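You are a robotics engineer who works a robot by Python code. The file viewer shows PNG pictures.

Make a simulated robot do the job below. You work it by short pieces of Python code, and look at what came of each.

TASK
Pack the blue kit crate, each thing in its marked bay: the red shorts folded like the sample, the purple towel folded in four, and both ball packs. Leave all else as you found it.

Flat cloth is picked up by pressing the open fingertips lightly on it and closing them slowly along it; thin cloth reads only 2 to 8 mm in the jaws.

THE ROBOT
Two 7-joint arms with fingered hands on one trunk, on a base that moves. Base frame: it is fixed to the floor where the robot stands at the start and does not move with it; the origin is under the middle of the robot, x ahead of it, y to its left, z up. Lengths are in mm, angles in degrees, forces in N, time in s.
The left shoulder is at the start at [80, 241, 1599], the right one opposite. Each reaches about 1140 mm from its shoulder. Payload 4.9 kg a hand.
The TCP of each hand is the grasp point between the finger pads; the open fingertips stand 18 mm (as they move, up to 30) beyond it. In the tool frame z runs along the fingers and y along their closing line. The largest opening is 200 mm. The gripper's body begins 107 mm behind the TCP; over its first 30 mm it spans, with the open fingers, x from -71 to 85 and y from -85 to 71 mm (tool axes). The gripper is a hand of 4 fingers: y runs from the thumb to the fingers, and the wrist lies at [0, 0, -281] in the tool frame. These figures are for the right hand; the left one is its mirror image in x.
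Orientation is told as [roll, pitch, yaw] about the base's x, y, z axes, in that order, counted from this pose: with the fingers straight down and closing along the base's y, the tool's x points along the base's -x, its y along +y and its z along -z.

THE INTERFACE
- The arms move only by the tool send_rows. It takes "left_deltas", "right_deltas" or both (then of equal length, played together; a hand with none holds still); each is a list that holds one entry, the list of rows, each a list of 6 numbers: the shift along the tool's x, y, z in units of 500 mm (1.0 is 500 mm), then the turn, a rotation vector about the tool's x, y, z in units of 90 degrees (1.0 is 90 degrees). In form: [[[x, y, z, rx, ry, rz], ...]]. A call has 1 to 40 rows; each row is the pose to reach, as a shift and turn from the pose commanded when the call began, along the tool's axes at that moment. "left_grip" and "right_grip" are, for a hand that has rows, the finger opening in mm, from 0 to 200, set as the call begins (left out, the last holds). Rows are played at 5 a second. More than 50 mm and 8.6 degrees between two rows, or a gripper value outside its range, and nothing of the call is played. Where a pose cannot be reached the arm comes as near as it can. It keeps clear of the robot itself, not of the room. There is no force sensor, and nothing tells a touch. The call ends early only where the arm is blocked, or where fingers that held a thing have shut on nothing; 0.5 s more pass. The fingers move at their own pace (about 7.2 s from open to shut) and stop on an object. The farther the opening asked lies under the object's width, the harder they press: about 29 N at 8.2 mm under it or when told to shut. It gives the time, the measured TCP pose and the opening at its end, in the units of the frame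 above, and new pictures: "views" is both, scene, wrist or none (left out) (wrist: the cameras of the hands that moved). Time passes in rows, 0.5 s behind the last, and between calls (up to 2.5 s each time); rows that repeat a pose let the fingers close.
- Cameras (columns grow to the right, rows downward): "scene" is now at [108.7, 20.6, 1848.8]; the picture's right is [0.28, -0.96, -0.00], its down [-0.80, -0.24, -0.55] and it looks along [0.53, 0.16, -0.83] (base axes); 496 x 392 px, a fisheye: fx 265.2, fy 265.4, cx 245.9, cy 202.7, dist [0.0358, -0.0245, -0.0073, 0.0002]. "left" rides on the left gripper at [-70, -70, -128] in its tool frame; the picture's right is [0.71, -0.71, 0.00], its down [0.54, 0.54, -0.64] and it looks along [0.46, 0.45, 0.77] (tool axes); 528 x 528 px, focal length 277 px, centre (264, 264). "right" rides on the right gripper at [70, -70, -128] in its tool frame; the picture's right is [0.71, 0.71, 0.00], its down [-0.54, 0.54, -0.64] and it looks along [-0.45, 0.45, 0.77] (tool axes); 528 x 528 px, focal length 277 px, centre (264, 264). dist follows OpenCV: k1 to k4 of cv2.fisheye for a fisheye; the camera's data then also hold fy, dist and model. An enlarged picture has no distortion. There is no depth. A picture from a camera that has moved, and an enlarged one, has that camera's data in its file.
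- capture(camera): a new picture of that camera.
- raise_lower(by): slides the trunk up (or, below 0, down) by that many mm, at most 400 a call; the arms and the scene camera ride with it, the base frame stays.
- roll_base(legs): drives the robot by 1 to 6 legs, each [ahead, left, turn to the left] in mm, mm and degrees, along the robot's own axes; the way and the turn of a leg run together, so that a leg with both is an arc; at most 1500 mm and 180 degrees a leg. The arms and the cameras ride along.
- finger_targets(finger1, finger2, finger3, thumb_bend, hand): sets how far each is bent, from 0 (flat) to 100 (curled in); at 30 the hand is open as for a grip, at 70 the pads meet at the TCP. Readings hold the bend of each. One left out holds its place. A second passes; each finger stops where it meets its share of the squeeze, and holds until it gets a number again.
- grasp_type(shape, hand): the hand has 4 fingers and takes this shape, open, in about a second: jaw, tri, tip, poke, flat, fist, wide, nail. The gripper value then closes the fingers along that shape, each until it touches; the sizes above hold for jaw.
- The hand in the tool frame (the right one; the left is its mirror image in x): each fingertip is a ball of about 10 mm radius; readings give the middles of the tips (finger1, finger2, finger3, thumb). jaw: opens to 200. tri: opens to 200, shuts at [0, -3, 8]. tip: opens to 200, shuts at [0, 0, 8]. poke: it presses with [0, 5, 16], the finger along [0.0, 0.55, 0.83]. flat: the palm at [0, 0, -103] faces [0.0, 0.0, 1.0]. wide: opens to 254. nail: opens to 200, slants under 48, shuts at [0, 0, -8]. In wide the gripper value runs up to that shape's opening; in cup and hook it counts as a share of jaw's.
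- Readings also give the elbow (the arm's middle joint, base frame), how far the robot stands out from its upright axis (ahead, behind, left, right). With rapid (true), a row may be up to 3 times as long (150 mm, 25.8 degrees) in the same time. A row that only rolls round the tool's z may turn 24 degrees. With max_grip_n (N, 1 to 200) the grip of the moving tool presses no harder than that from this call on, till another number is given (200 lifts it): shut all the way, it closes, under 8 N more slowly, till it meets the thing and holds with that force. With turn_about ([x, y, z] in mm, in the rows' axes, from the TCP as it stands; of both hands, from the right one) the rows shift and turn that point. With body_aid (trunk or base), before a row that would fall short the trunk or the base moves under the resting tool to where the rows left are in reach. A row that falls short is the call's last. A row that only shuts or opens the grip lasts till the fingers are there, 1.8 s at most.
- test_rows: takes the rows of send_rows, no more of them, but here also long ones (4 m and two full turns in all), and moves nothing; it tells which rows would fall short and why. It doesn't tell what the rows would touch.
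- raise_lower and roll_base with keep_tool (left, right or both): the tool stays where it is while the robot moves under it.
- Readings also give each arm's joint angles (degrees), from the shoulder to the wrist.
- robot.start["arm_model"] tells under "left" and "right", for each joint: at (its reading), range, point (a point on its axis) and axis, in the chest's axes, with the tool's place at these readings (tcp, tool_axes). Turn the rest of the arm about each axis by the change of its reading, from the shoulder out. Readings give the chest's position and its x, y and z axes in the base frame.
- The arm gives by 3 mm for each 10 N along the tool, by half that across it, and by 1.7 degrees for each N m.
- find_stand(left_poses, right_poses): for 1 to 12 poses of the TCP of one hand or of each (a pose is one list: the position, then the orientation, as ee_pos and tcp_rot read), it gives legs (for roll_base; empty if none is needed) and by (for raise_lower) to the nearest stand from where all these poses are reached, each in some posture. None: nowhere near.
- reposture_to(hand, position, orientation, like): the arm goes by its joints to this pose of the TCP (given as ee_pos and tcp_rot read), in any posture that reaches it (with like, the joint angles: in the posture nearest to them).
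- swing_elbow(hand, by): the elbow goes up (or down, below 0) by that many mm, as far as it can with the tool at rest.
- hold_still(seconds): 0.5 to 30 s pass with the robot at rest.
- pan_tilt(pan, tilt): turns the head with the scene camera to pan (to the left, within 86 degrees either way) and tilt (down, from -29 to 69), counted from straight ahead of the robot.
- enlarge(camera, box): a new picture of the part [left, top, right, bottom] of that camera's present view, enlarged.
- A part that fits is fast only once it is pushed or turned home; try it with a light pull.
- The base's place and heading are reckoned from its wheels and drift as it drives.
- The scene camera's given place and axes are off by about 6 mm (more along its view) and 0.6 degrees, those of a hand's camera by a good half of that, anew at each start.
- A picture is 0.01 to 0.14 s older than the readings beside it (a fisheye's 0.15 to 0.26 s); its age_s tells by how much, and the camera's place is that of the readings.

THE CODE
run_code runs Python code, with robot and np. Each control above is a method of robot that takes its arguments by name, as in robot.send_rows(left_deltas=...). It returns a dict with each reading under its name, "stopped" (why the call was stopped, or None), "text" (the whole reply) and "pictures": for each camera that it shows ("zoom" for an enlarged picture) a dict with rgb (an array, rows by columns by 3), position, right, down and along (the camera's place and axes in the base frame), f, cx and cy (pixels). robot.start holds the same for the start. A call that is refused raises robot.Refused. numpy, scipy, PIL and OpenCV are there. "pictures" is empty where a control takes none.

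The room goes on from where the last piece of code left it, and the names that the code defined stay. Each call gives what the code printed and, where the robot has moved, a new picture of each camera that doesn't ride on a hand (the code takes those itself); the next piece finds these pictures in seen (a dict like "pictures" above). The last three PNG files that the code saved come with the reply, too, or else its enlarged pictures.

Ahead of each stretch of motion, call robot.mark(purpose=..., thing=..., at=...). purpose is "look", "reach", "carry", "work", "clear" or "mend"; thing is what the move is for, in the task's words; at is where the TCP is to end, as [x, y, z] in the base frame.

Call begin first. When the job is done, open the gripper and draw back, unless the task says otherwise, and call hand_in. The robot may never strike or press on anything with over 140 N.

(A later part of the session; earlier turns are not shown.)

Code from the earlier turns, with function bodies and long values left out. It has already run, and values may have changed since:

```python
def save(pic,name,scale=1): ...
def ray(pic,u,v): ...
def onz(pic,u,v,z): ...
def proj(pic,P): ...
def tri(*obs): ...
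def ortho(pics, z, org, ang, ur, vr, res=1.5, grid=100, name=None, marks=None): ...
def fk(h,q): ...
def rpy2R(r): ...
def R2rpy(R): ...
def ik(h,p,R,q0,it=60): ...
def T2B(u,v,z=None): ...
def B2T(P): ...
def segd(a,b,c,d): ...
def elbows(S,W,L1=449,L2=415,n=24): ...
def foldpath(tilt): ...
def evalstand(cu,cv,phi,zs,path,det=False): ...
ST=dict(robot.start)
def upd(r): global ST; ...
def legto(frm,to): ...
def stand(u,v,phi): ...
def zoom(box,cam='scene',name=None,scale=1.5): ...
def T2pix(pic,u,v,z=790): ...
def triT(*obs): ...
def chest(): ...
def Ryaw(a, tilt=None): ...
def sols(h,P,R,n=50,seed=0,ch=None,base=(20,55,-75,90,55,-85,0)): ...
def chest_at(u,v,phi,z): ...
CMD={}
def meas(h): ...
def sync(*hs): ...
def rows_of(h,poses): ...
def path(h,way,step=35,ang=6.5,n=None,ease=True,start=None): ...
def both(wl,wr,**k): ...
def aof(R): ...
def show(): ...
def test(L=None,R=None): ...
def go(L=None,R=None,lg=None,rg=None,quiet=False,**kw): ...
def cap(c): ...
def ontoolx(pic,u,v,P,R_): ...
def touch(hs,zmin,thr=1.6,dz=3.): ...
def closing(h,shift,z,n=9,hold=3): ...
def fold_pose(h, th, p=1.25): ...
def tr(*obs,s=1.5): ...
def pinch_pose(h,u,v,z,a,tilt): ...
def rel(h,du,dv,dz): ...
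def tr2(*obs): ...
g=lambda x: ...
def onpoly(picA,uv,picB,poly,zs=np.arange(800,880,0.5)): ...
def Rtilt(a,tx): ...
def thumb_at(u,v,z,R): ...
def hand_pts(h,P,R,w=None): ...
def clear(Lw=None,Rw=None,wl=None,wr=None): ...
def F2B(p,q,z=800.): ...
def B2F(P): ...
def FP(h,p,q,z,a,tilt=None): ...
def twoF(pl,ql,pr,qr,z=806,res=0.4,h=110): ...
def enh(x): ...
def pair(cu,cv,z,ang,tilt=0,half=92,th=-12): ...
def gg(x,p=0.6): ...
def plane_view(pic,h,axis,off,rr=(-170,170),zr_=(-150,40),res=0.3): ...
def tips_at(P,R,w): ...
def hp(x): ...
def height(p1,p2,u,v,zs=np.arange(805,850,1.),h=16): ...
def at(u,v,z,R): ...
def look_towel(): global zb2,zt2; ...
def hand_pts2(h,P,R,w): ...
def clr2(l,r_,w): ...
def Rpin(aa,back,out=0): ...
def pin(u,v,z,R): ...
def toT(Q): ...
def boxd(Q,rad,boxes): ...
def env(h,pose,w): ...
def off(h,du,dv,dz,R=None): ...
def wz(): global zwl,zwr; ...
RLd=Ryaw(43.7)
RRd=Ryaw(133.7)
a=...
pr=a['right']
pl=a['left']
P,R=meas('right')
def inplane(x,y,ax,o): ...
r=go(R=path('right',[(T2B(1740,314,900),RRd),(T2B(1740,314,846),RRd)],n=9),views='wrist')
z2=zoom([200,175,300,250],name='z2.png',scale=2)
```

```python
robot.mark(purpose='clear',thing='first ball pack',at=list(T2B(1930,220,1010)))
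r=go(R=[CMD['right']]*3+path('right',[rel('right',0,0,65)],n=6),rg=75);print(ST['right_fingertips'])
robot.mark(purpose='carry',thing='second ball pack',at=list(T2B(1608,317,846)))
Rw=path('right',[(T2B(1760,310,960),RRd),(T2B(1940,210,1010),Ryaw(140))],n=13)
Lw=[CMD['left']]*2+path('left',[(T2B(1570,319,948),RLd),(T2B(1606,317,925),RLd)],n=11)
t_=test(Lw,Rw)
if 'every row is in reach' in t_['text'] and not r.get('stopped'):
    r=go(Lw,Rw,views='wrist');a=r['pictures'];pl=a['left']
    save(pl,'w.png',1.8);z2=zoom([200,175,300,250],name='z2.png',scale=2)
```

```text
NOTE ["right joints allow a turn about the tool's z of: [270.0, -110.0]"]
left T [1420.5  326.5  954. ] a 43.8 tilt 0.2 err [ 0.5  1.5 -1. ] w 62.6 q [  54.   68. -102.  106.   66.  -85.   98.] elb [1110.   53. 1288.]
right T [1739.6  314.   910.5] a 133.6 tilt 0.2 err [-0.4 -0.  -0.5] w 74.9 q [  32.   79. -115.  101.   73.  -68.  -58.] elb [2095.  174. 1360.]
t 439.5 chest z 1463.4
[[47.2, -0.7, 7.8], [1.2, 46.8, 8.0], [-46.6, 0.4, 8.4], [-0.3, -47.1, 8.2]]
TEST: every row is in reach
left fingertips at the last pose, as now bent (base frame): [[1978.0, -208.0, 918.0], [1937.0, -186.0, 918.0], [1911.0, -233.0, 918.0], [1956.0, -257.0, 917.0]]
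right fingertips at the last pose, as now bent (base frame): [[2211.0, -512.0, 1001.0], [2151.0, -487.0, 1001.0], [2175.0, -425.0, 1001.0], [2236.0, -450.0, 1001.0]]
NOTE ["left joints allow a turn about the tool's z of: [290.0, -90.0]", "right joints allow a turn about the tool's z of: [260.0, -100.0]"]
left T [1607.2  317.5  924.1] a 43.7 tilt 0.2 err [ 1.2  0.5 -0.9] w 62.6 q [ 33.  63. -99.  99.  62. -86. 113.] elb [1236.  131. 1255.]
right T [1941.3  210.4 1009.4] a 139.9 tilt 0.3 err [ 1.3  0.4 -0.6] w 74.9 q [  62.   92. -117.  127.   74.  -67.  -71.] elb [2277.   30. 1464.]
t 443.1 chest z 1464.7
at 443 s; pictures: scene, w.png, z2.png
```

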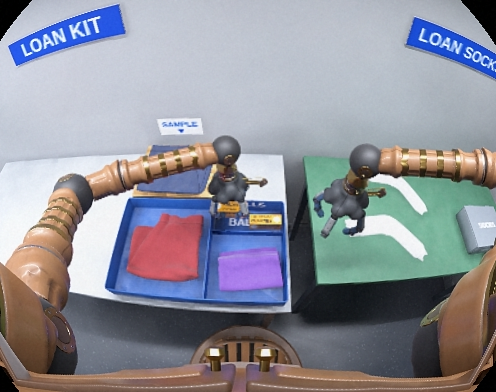

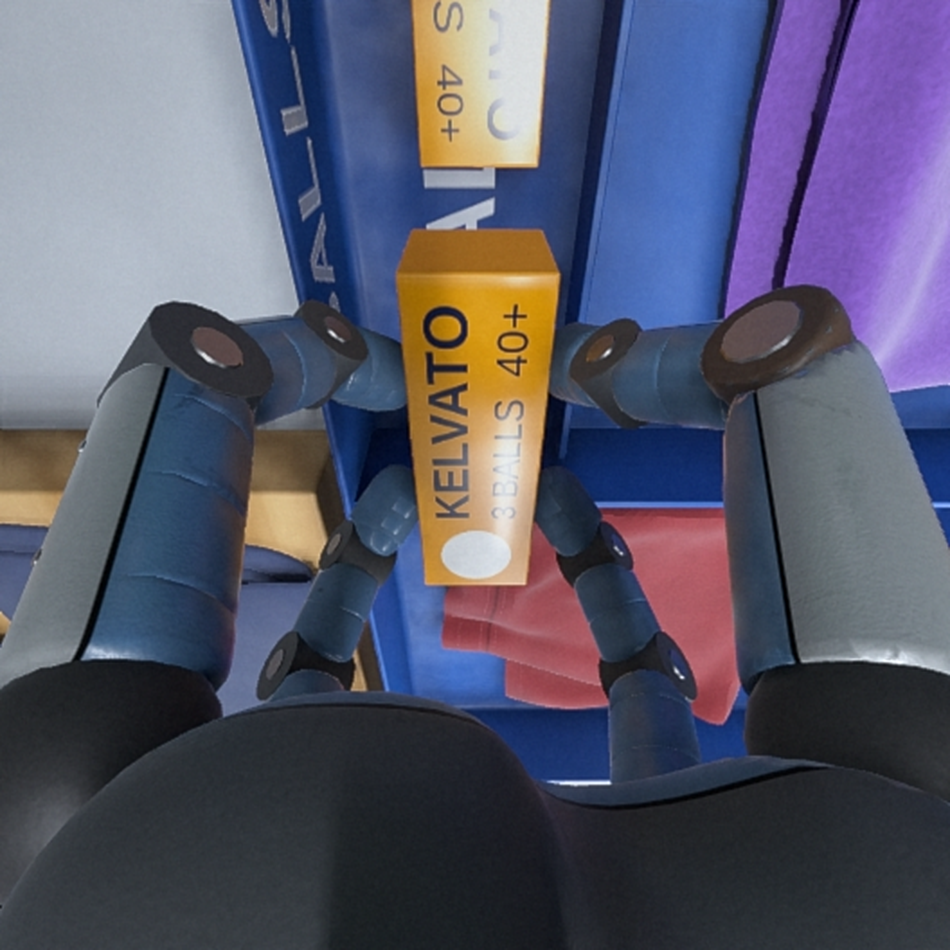

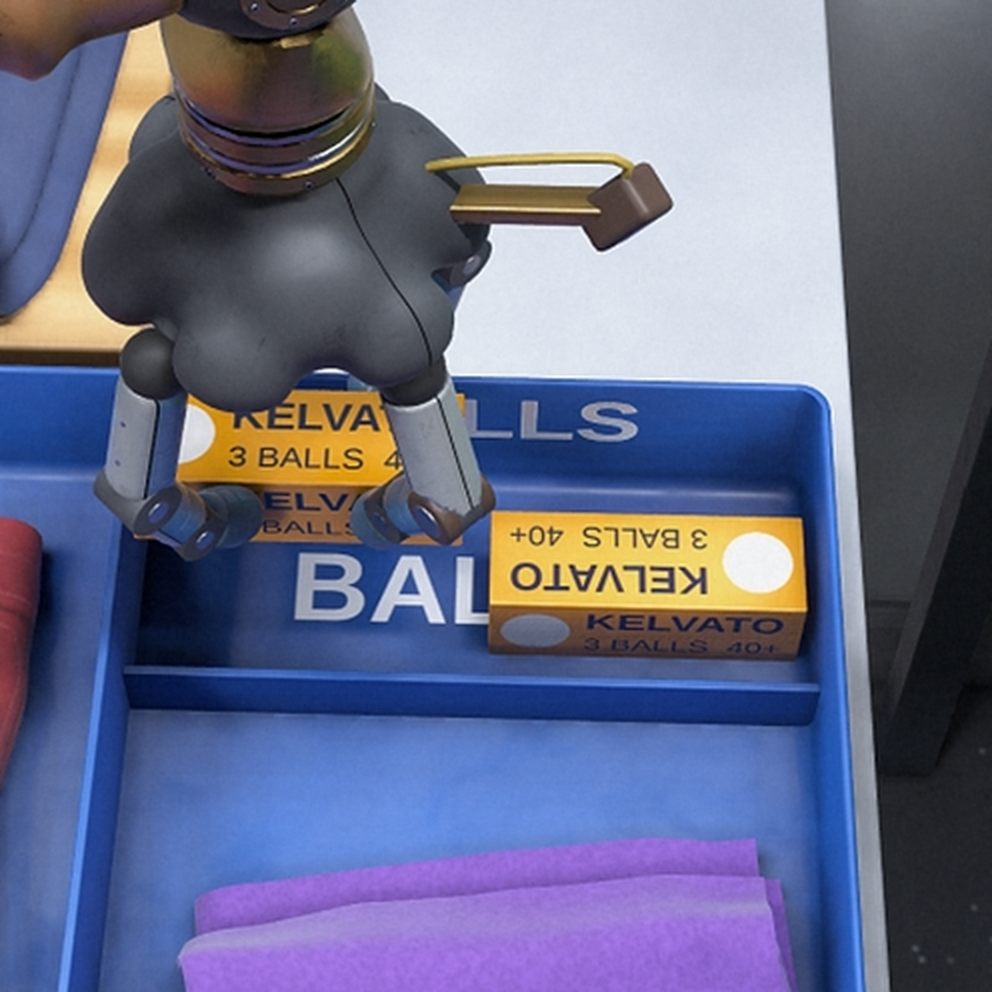

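```python
f=lambda x,y,z:B2T(onz(pl,x/1.8,y/1.8,z))
print('pack A left end',f(421,166,846),f(538,167,846))
print('held',f(398,271,925.7),f(560,271,925.7),f(526,584,925.7),f(425,584,925.7))
print('back rim',f(243,0,875),f(232,0,875),f(303,280,875),'divider',f(613,0,806),f(625,0,837),f(565,440,837),'main div floor',f(620,428,806),'top',f(650,503,870),f(650,509,870))
g2=lambda x,y,z:B2T(onz(z2,x/2,y/2,z))
print('scene: A',g2(491,511,846),g2(802,518,846),'held right end',g2(464,393,925.7),'div floor',g2(132,706,806),'div top',g2(124,665,837))
```

```text
pack A left end [1676.1  335.3  846. ] [1674.9  293.7  846. ]
held [1665.5  335.4  925.7] [1664.7  295.4  925.7] [1540.6  298.3  925.7] [1541.6  339.4  925.7]
back rim [1718.  375.  875.] [1718.   377.9  875. ] [1647.   376.9  875. ] divider [1719.8  265.6  806. ] [1718.   268.2  837. ] [1547.7  270.8  837. ] main div floor [1533.1  232.2  806. ] top [1531.8  231.2  870. ] [1527.6  230.3  870. ]
scene: A [1674.4  342.3  846. ] [1796.9  339.5  846. ] held right end [1663.6  344.7  925.7] div floor [1533.4  276.4  806. ] div top [1533.4  278.2  837. ]
at 443 s; pictures: none, as the robot has not moved
```

```python
r=go(L=path('left',[(T2B(1607,315.5,900),RLd),(T2B(1607,315.5,846.5),RLd)],n=9),views='wrist')
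print(ST['left_fingertips'])
save(r['pictures']['left'],'w.png',1.6);z2=zoom([200,175,300,250],name='z2.png',scale=2)
```

```text
NOTE ["left joints allow a turn about the tool's z of: [290.0, -90.0]"]
left T [1607.4  316.5  845. ] a 43.8 tilt 0.2 err [ 0.4  1.  -1.5] w 62.6 q [  32.   58. -103.   92.   57.  -80.  110.] elb [1252.  117. 1220.]
right T [1940.9  210.7 1009.4] a 139.9 tilt 0.3 err [ 0.9  0.7 -0.6] w 74.9 q [  62.   92. -117.  127.   75.  -67.  -71.] elb [2276.   31. 1463.]
t 445.3 chest z 1463.5
[[-35.5, 2.9, 6.0], [-3.0, 35.6, 6.0], [36.0, -2.0, 5.7], [0.4, -37.7, 6.3]]
at 445 s; pictures: scene, w.png, z2.png
```

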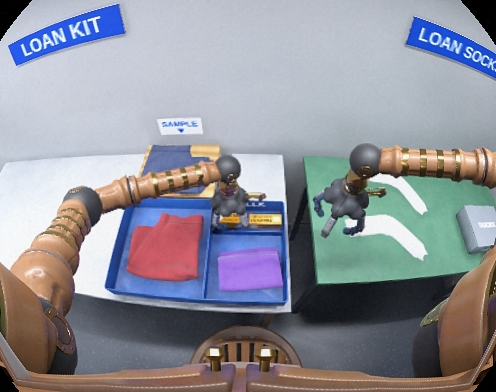

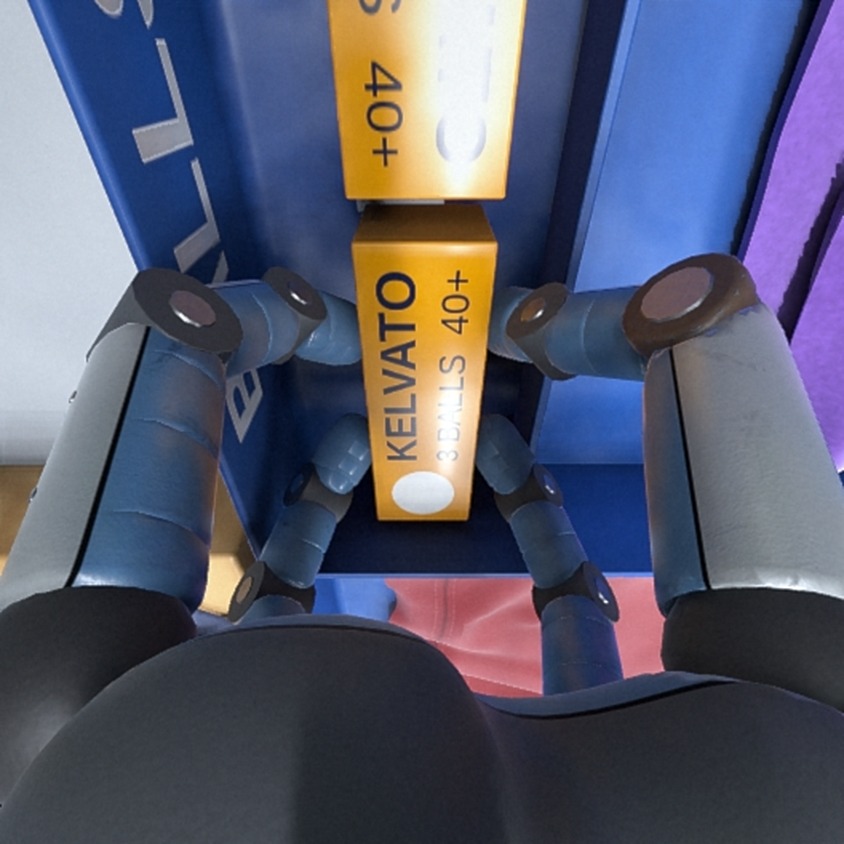

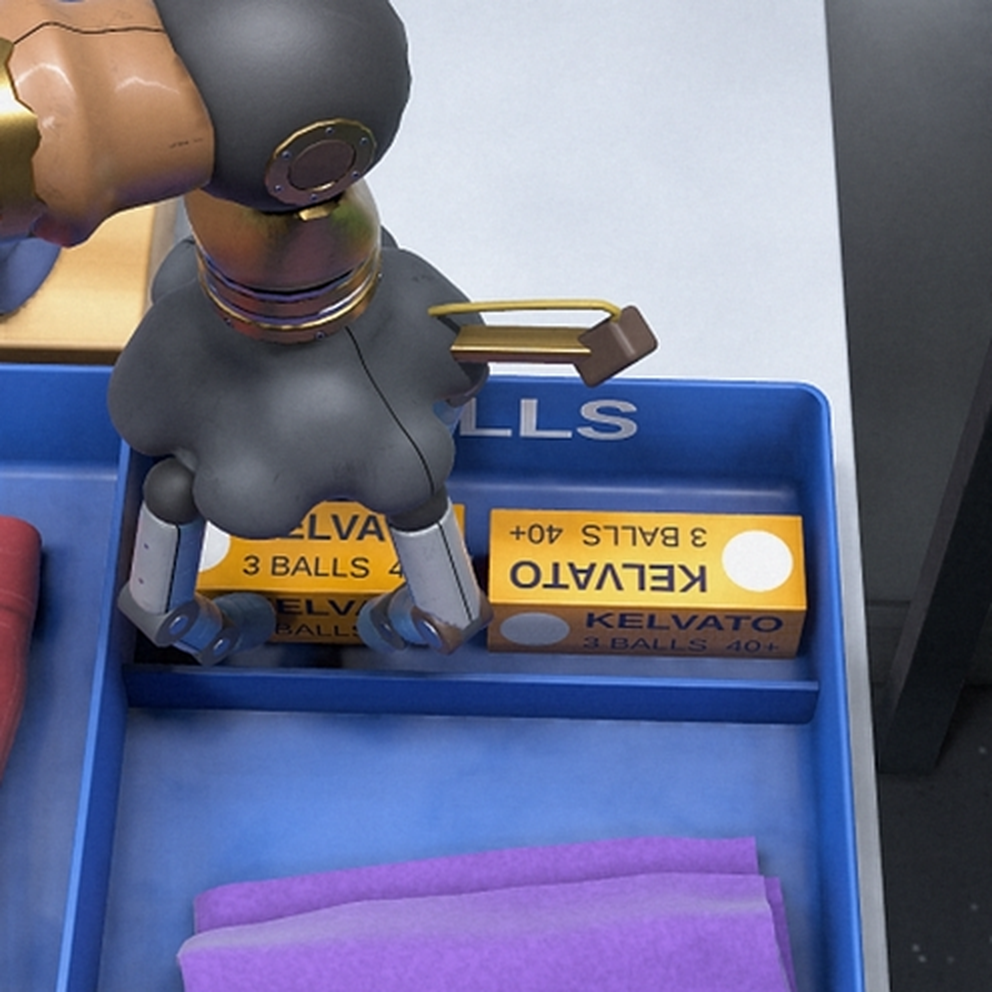

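```python
robot.mark(purpose='clear',thing='second ball pack',at=list(T2B(1170,120,1060)))
r=go(L=[CMD['left']]*3+path('left',[rel('left',0,0,70)],n=6),lg=75)
Lw=path('left',[(T2B(1580,305,975),RLd),(T2B(1170,120,1060),Ryaw(0))],n=18)
Rw=path('right',[(T2B(2000,130,1060),Ryaw(140))],n=18)
t_=test(Lw,Rw)
if 'every row is in reach' in t_['text'] and not r.get('stopped'):
    r=go(Lw,Rw,lg=170,rg=170,views='wrist');a=r['pictures']
    s=cap('scene');save(s,'s.png',2)
    zf=zoom([95,130,300,320],name='z.png',scale=2.4)
    z2=zoom([200,195,300,305],name='z2.png',scale=2)
```

```text
NOTE ["left joints allow a turn about the tool's z of: [290.0, -90.0]"]
left T [1607.9  316.7  915.6] a 43.8 tilt 0.2 err [ 0.9  1.2 -0.9] w 74.2 q [  33.   62. -100.   99.   61.  -86.  113.] elb [1238.  130. 1250.]
right T [1940.8  210.7 1009.4] a 139.9 tilt 0.3 err [ 0.8  0.7 -0.6] w 74.9 q [  62.   92. -117.  127.   74.  -67.  -71.] elb [2276.   31. 1463.]
t 448.6 chest z 1464.2
TEST: every row is in reach
left fingertips at the last pose, as now bent (base frame): [[1510.0, -220.0, 1052.0], [1489.0, -156.0, 1051.0], [1424.0, -177.0, 1052.0], [1446.0, -240.0, 1052.0]]
right fingertips at the last pose, as now bent (base frame): [[2229.0, -610.0, 1051.0], [2168.0, -586.0, 1051.0], [2192.0, -524.0, 1051.0], [2254.0, -549.0, 1051.0]]
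NOTE ["left joints allow a turn about the tool's z of: [210.0, -150.0]", "right joints allow a turn about the tool's z of: [260.0, -100.0]"]
left T [1171.1  120.5 1059.8] a 0.1 tilt 0.3 err [ 1.1  0.5 -0.2] w 168.5 q [  97.   86. -106.  131.   76.  -81.   35.] elb [ 973. -238. 1419.]
right T [2000.   130.1 1059.5] a 139.9 tilt 0.3 err [ 0.   0.1 -0.5] w 168.1 q [  76.   99. -116.  139.   76.  -66.  -75.] elb [2323.  -69. 1517.]
t 453.4 chest z 1464.1
at 453 s; pictures: scene, s.png, z.png, z2.png
```

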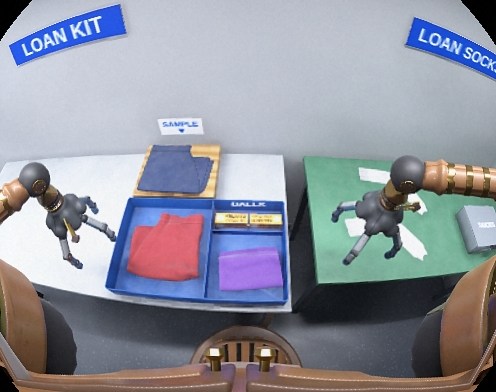

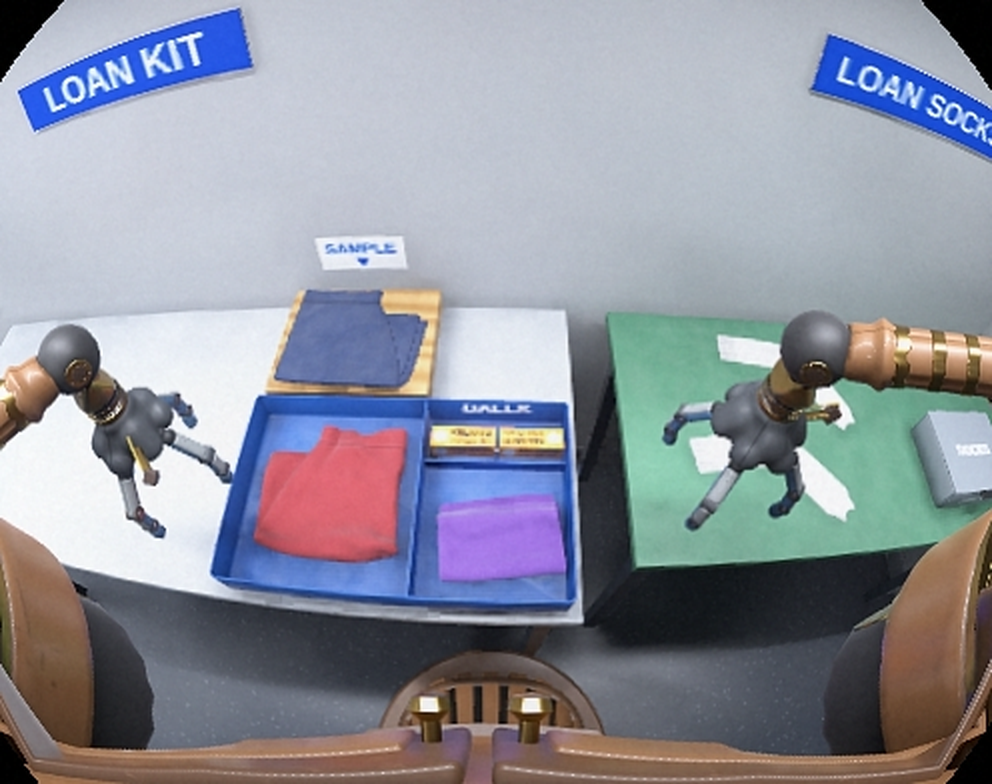

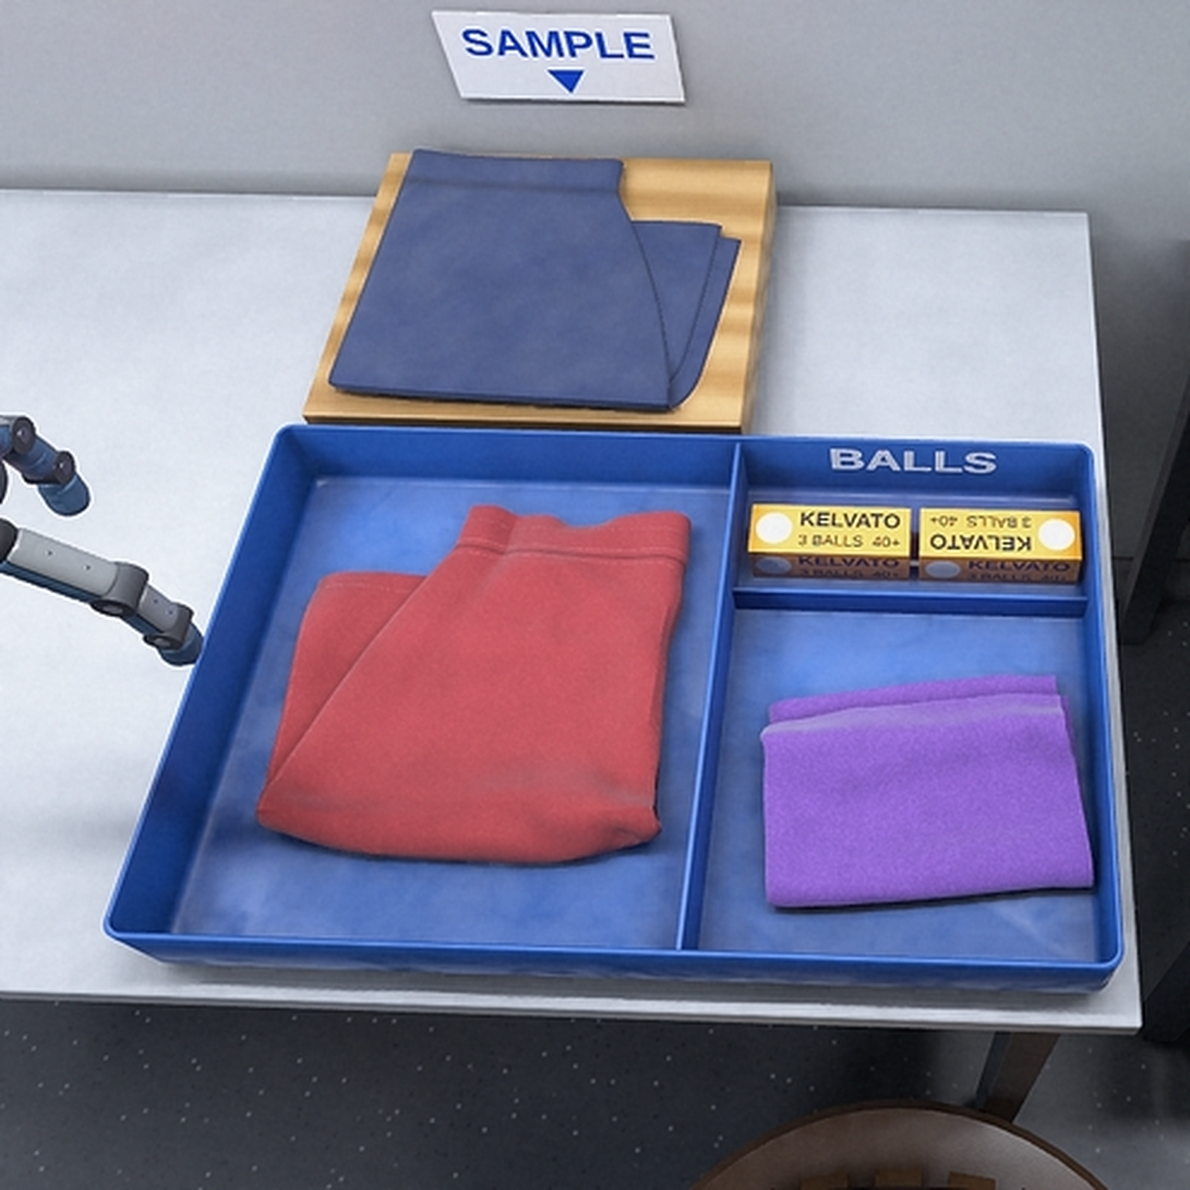

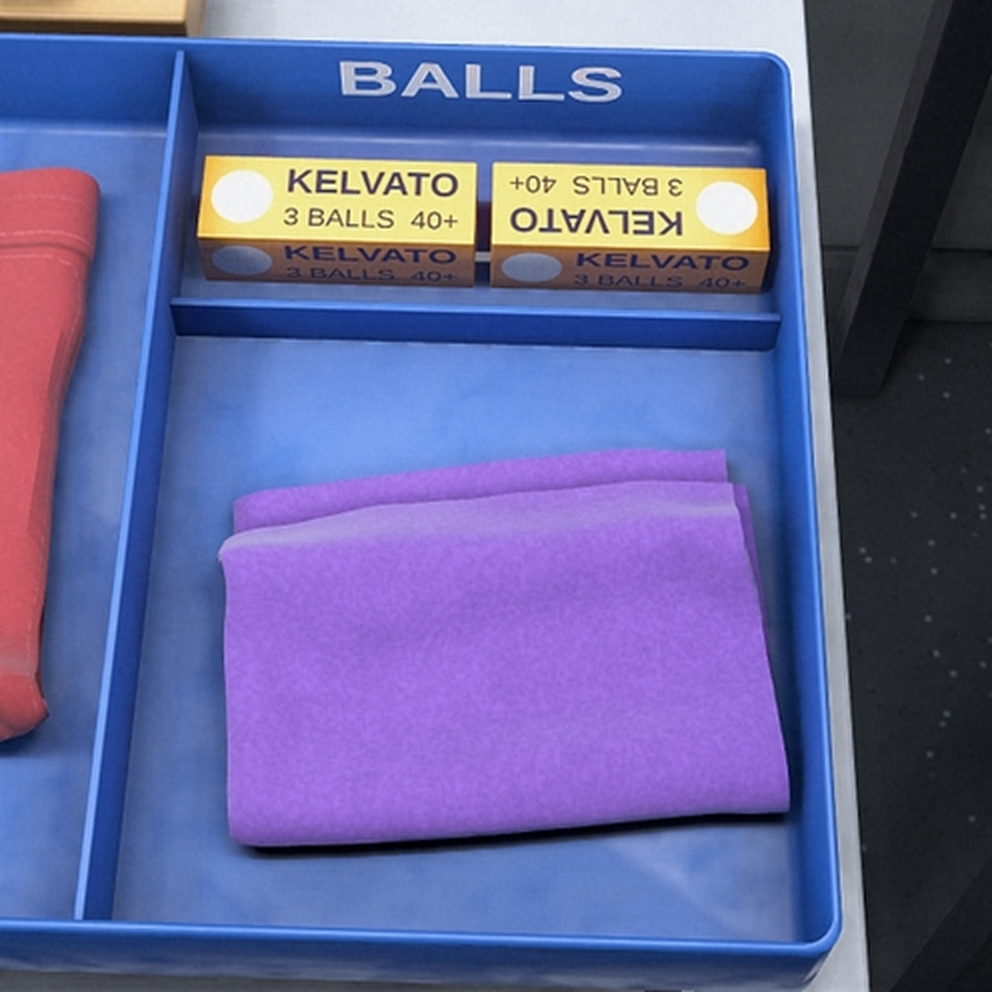

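Request:
hand_in()

```text
Handed in.
```

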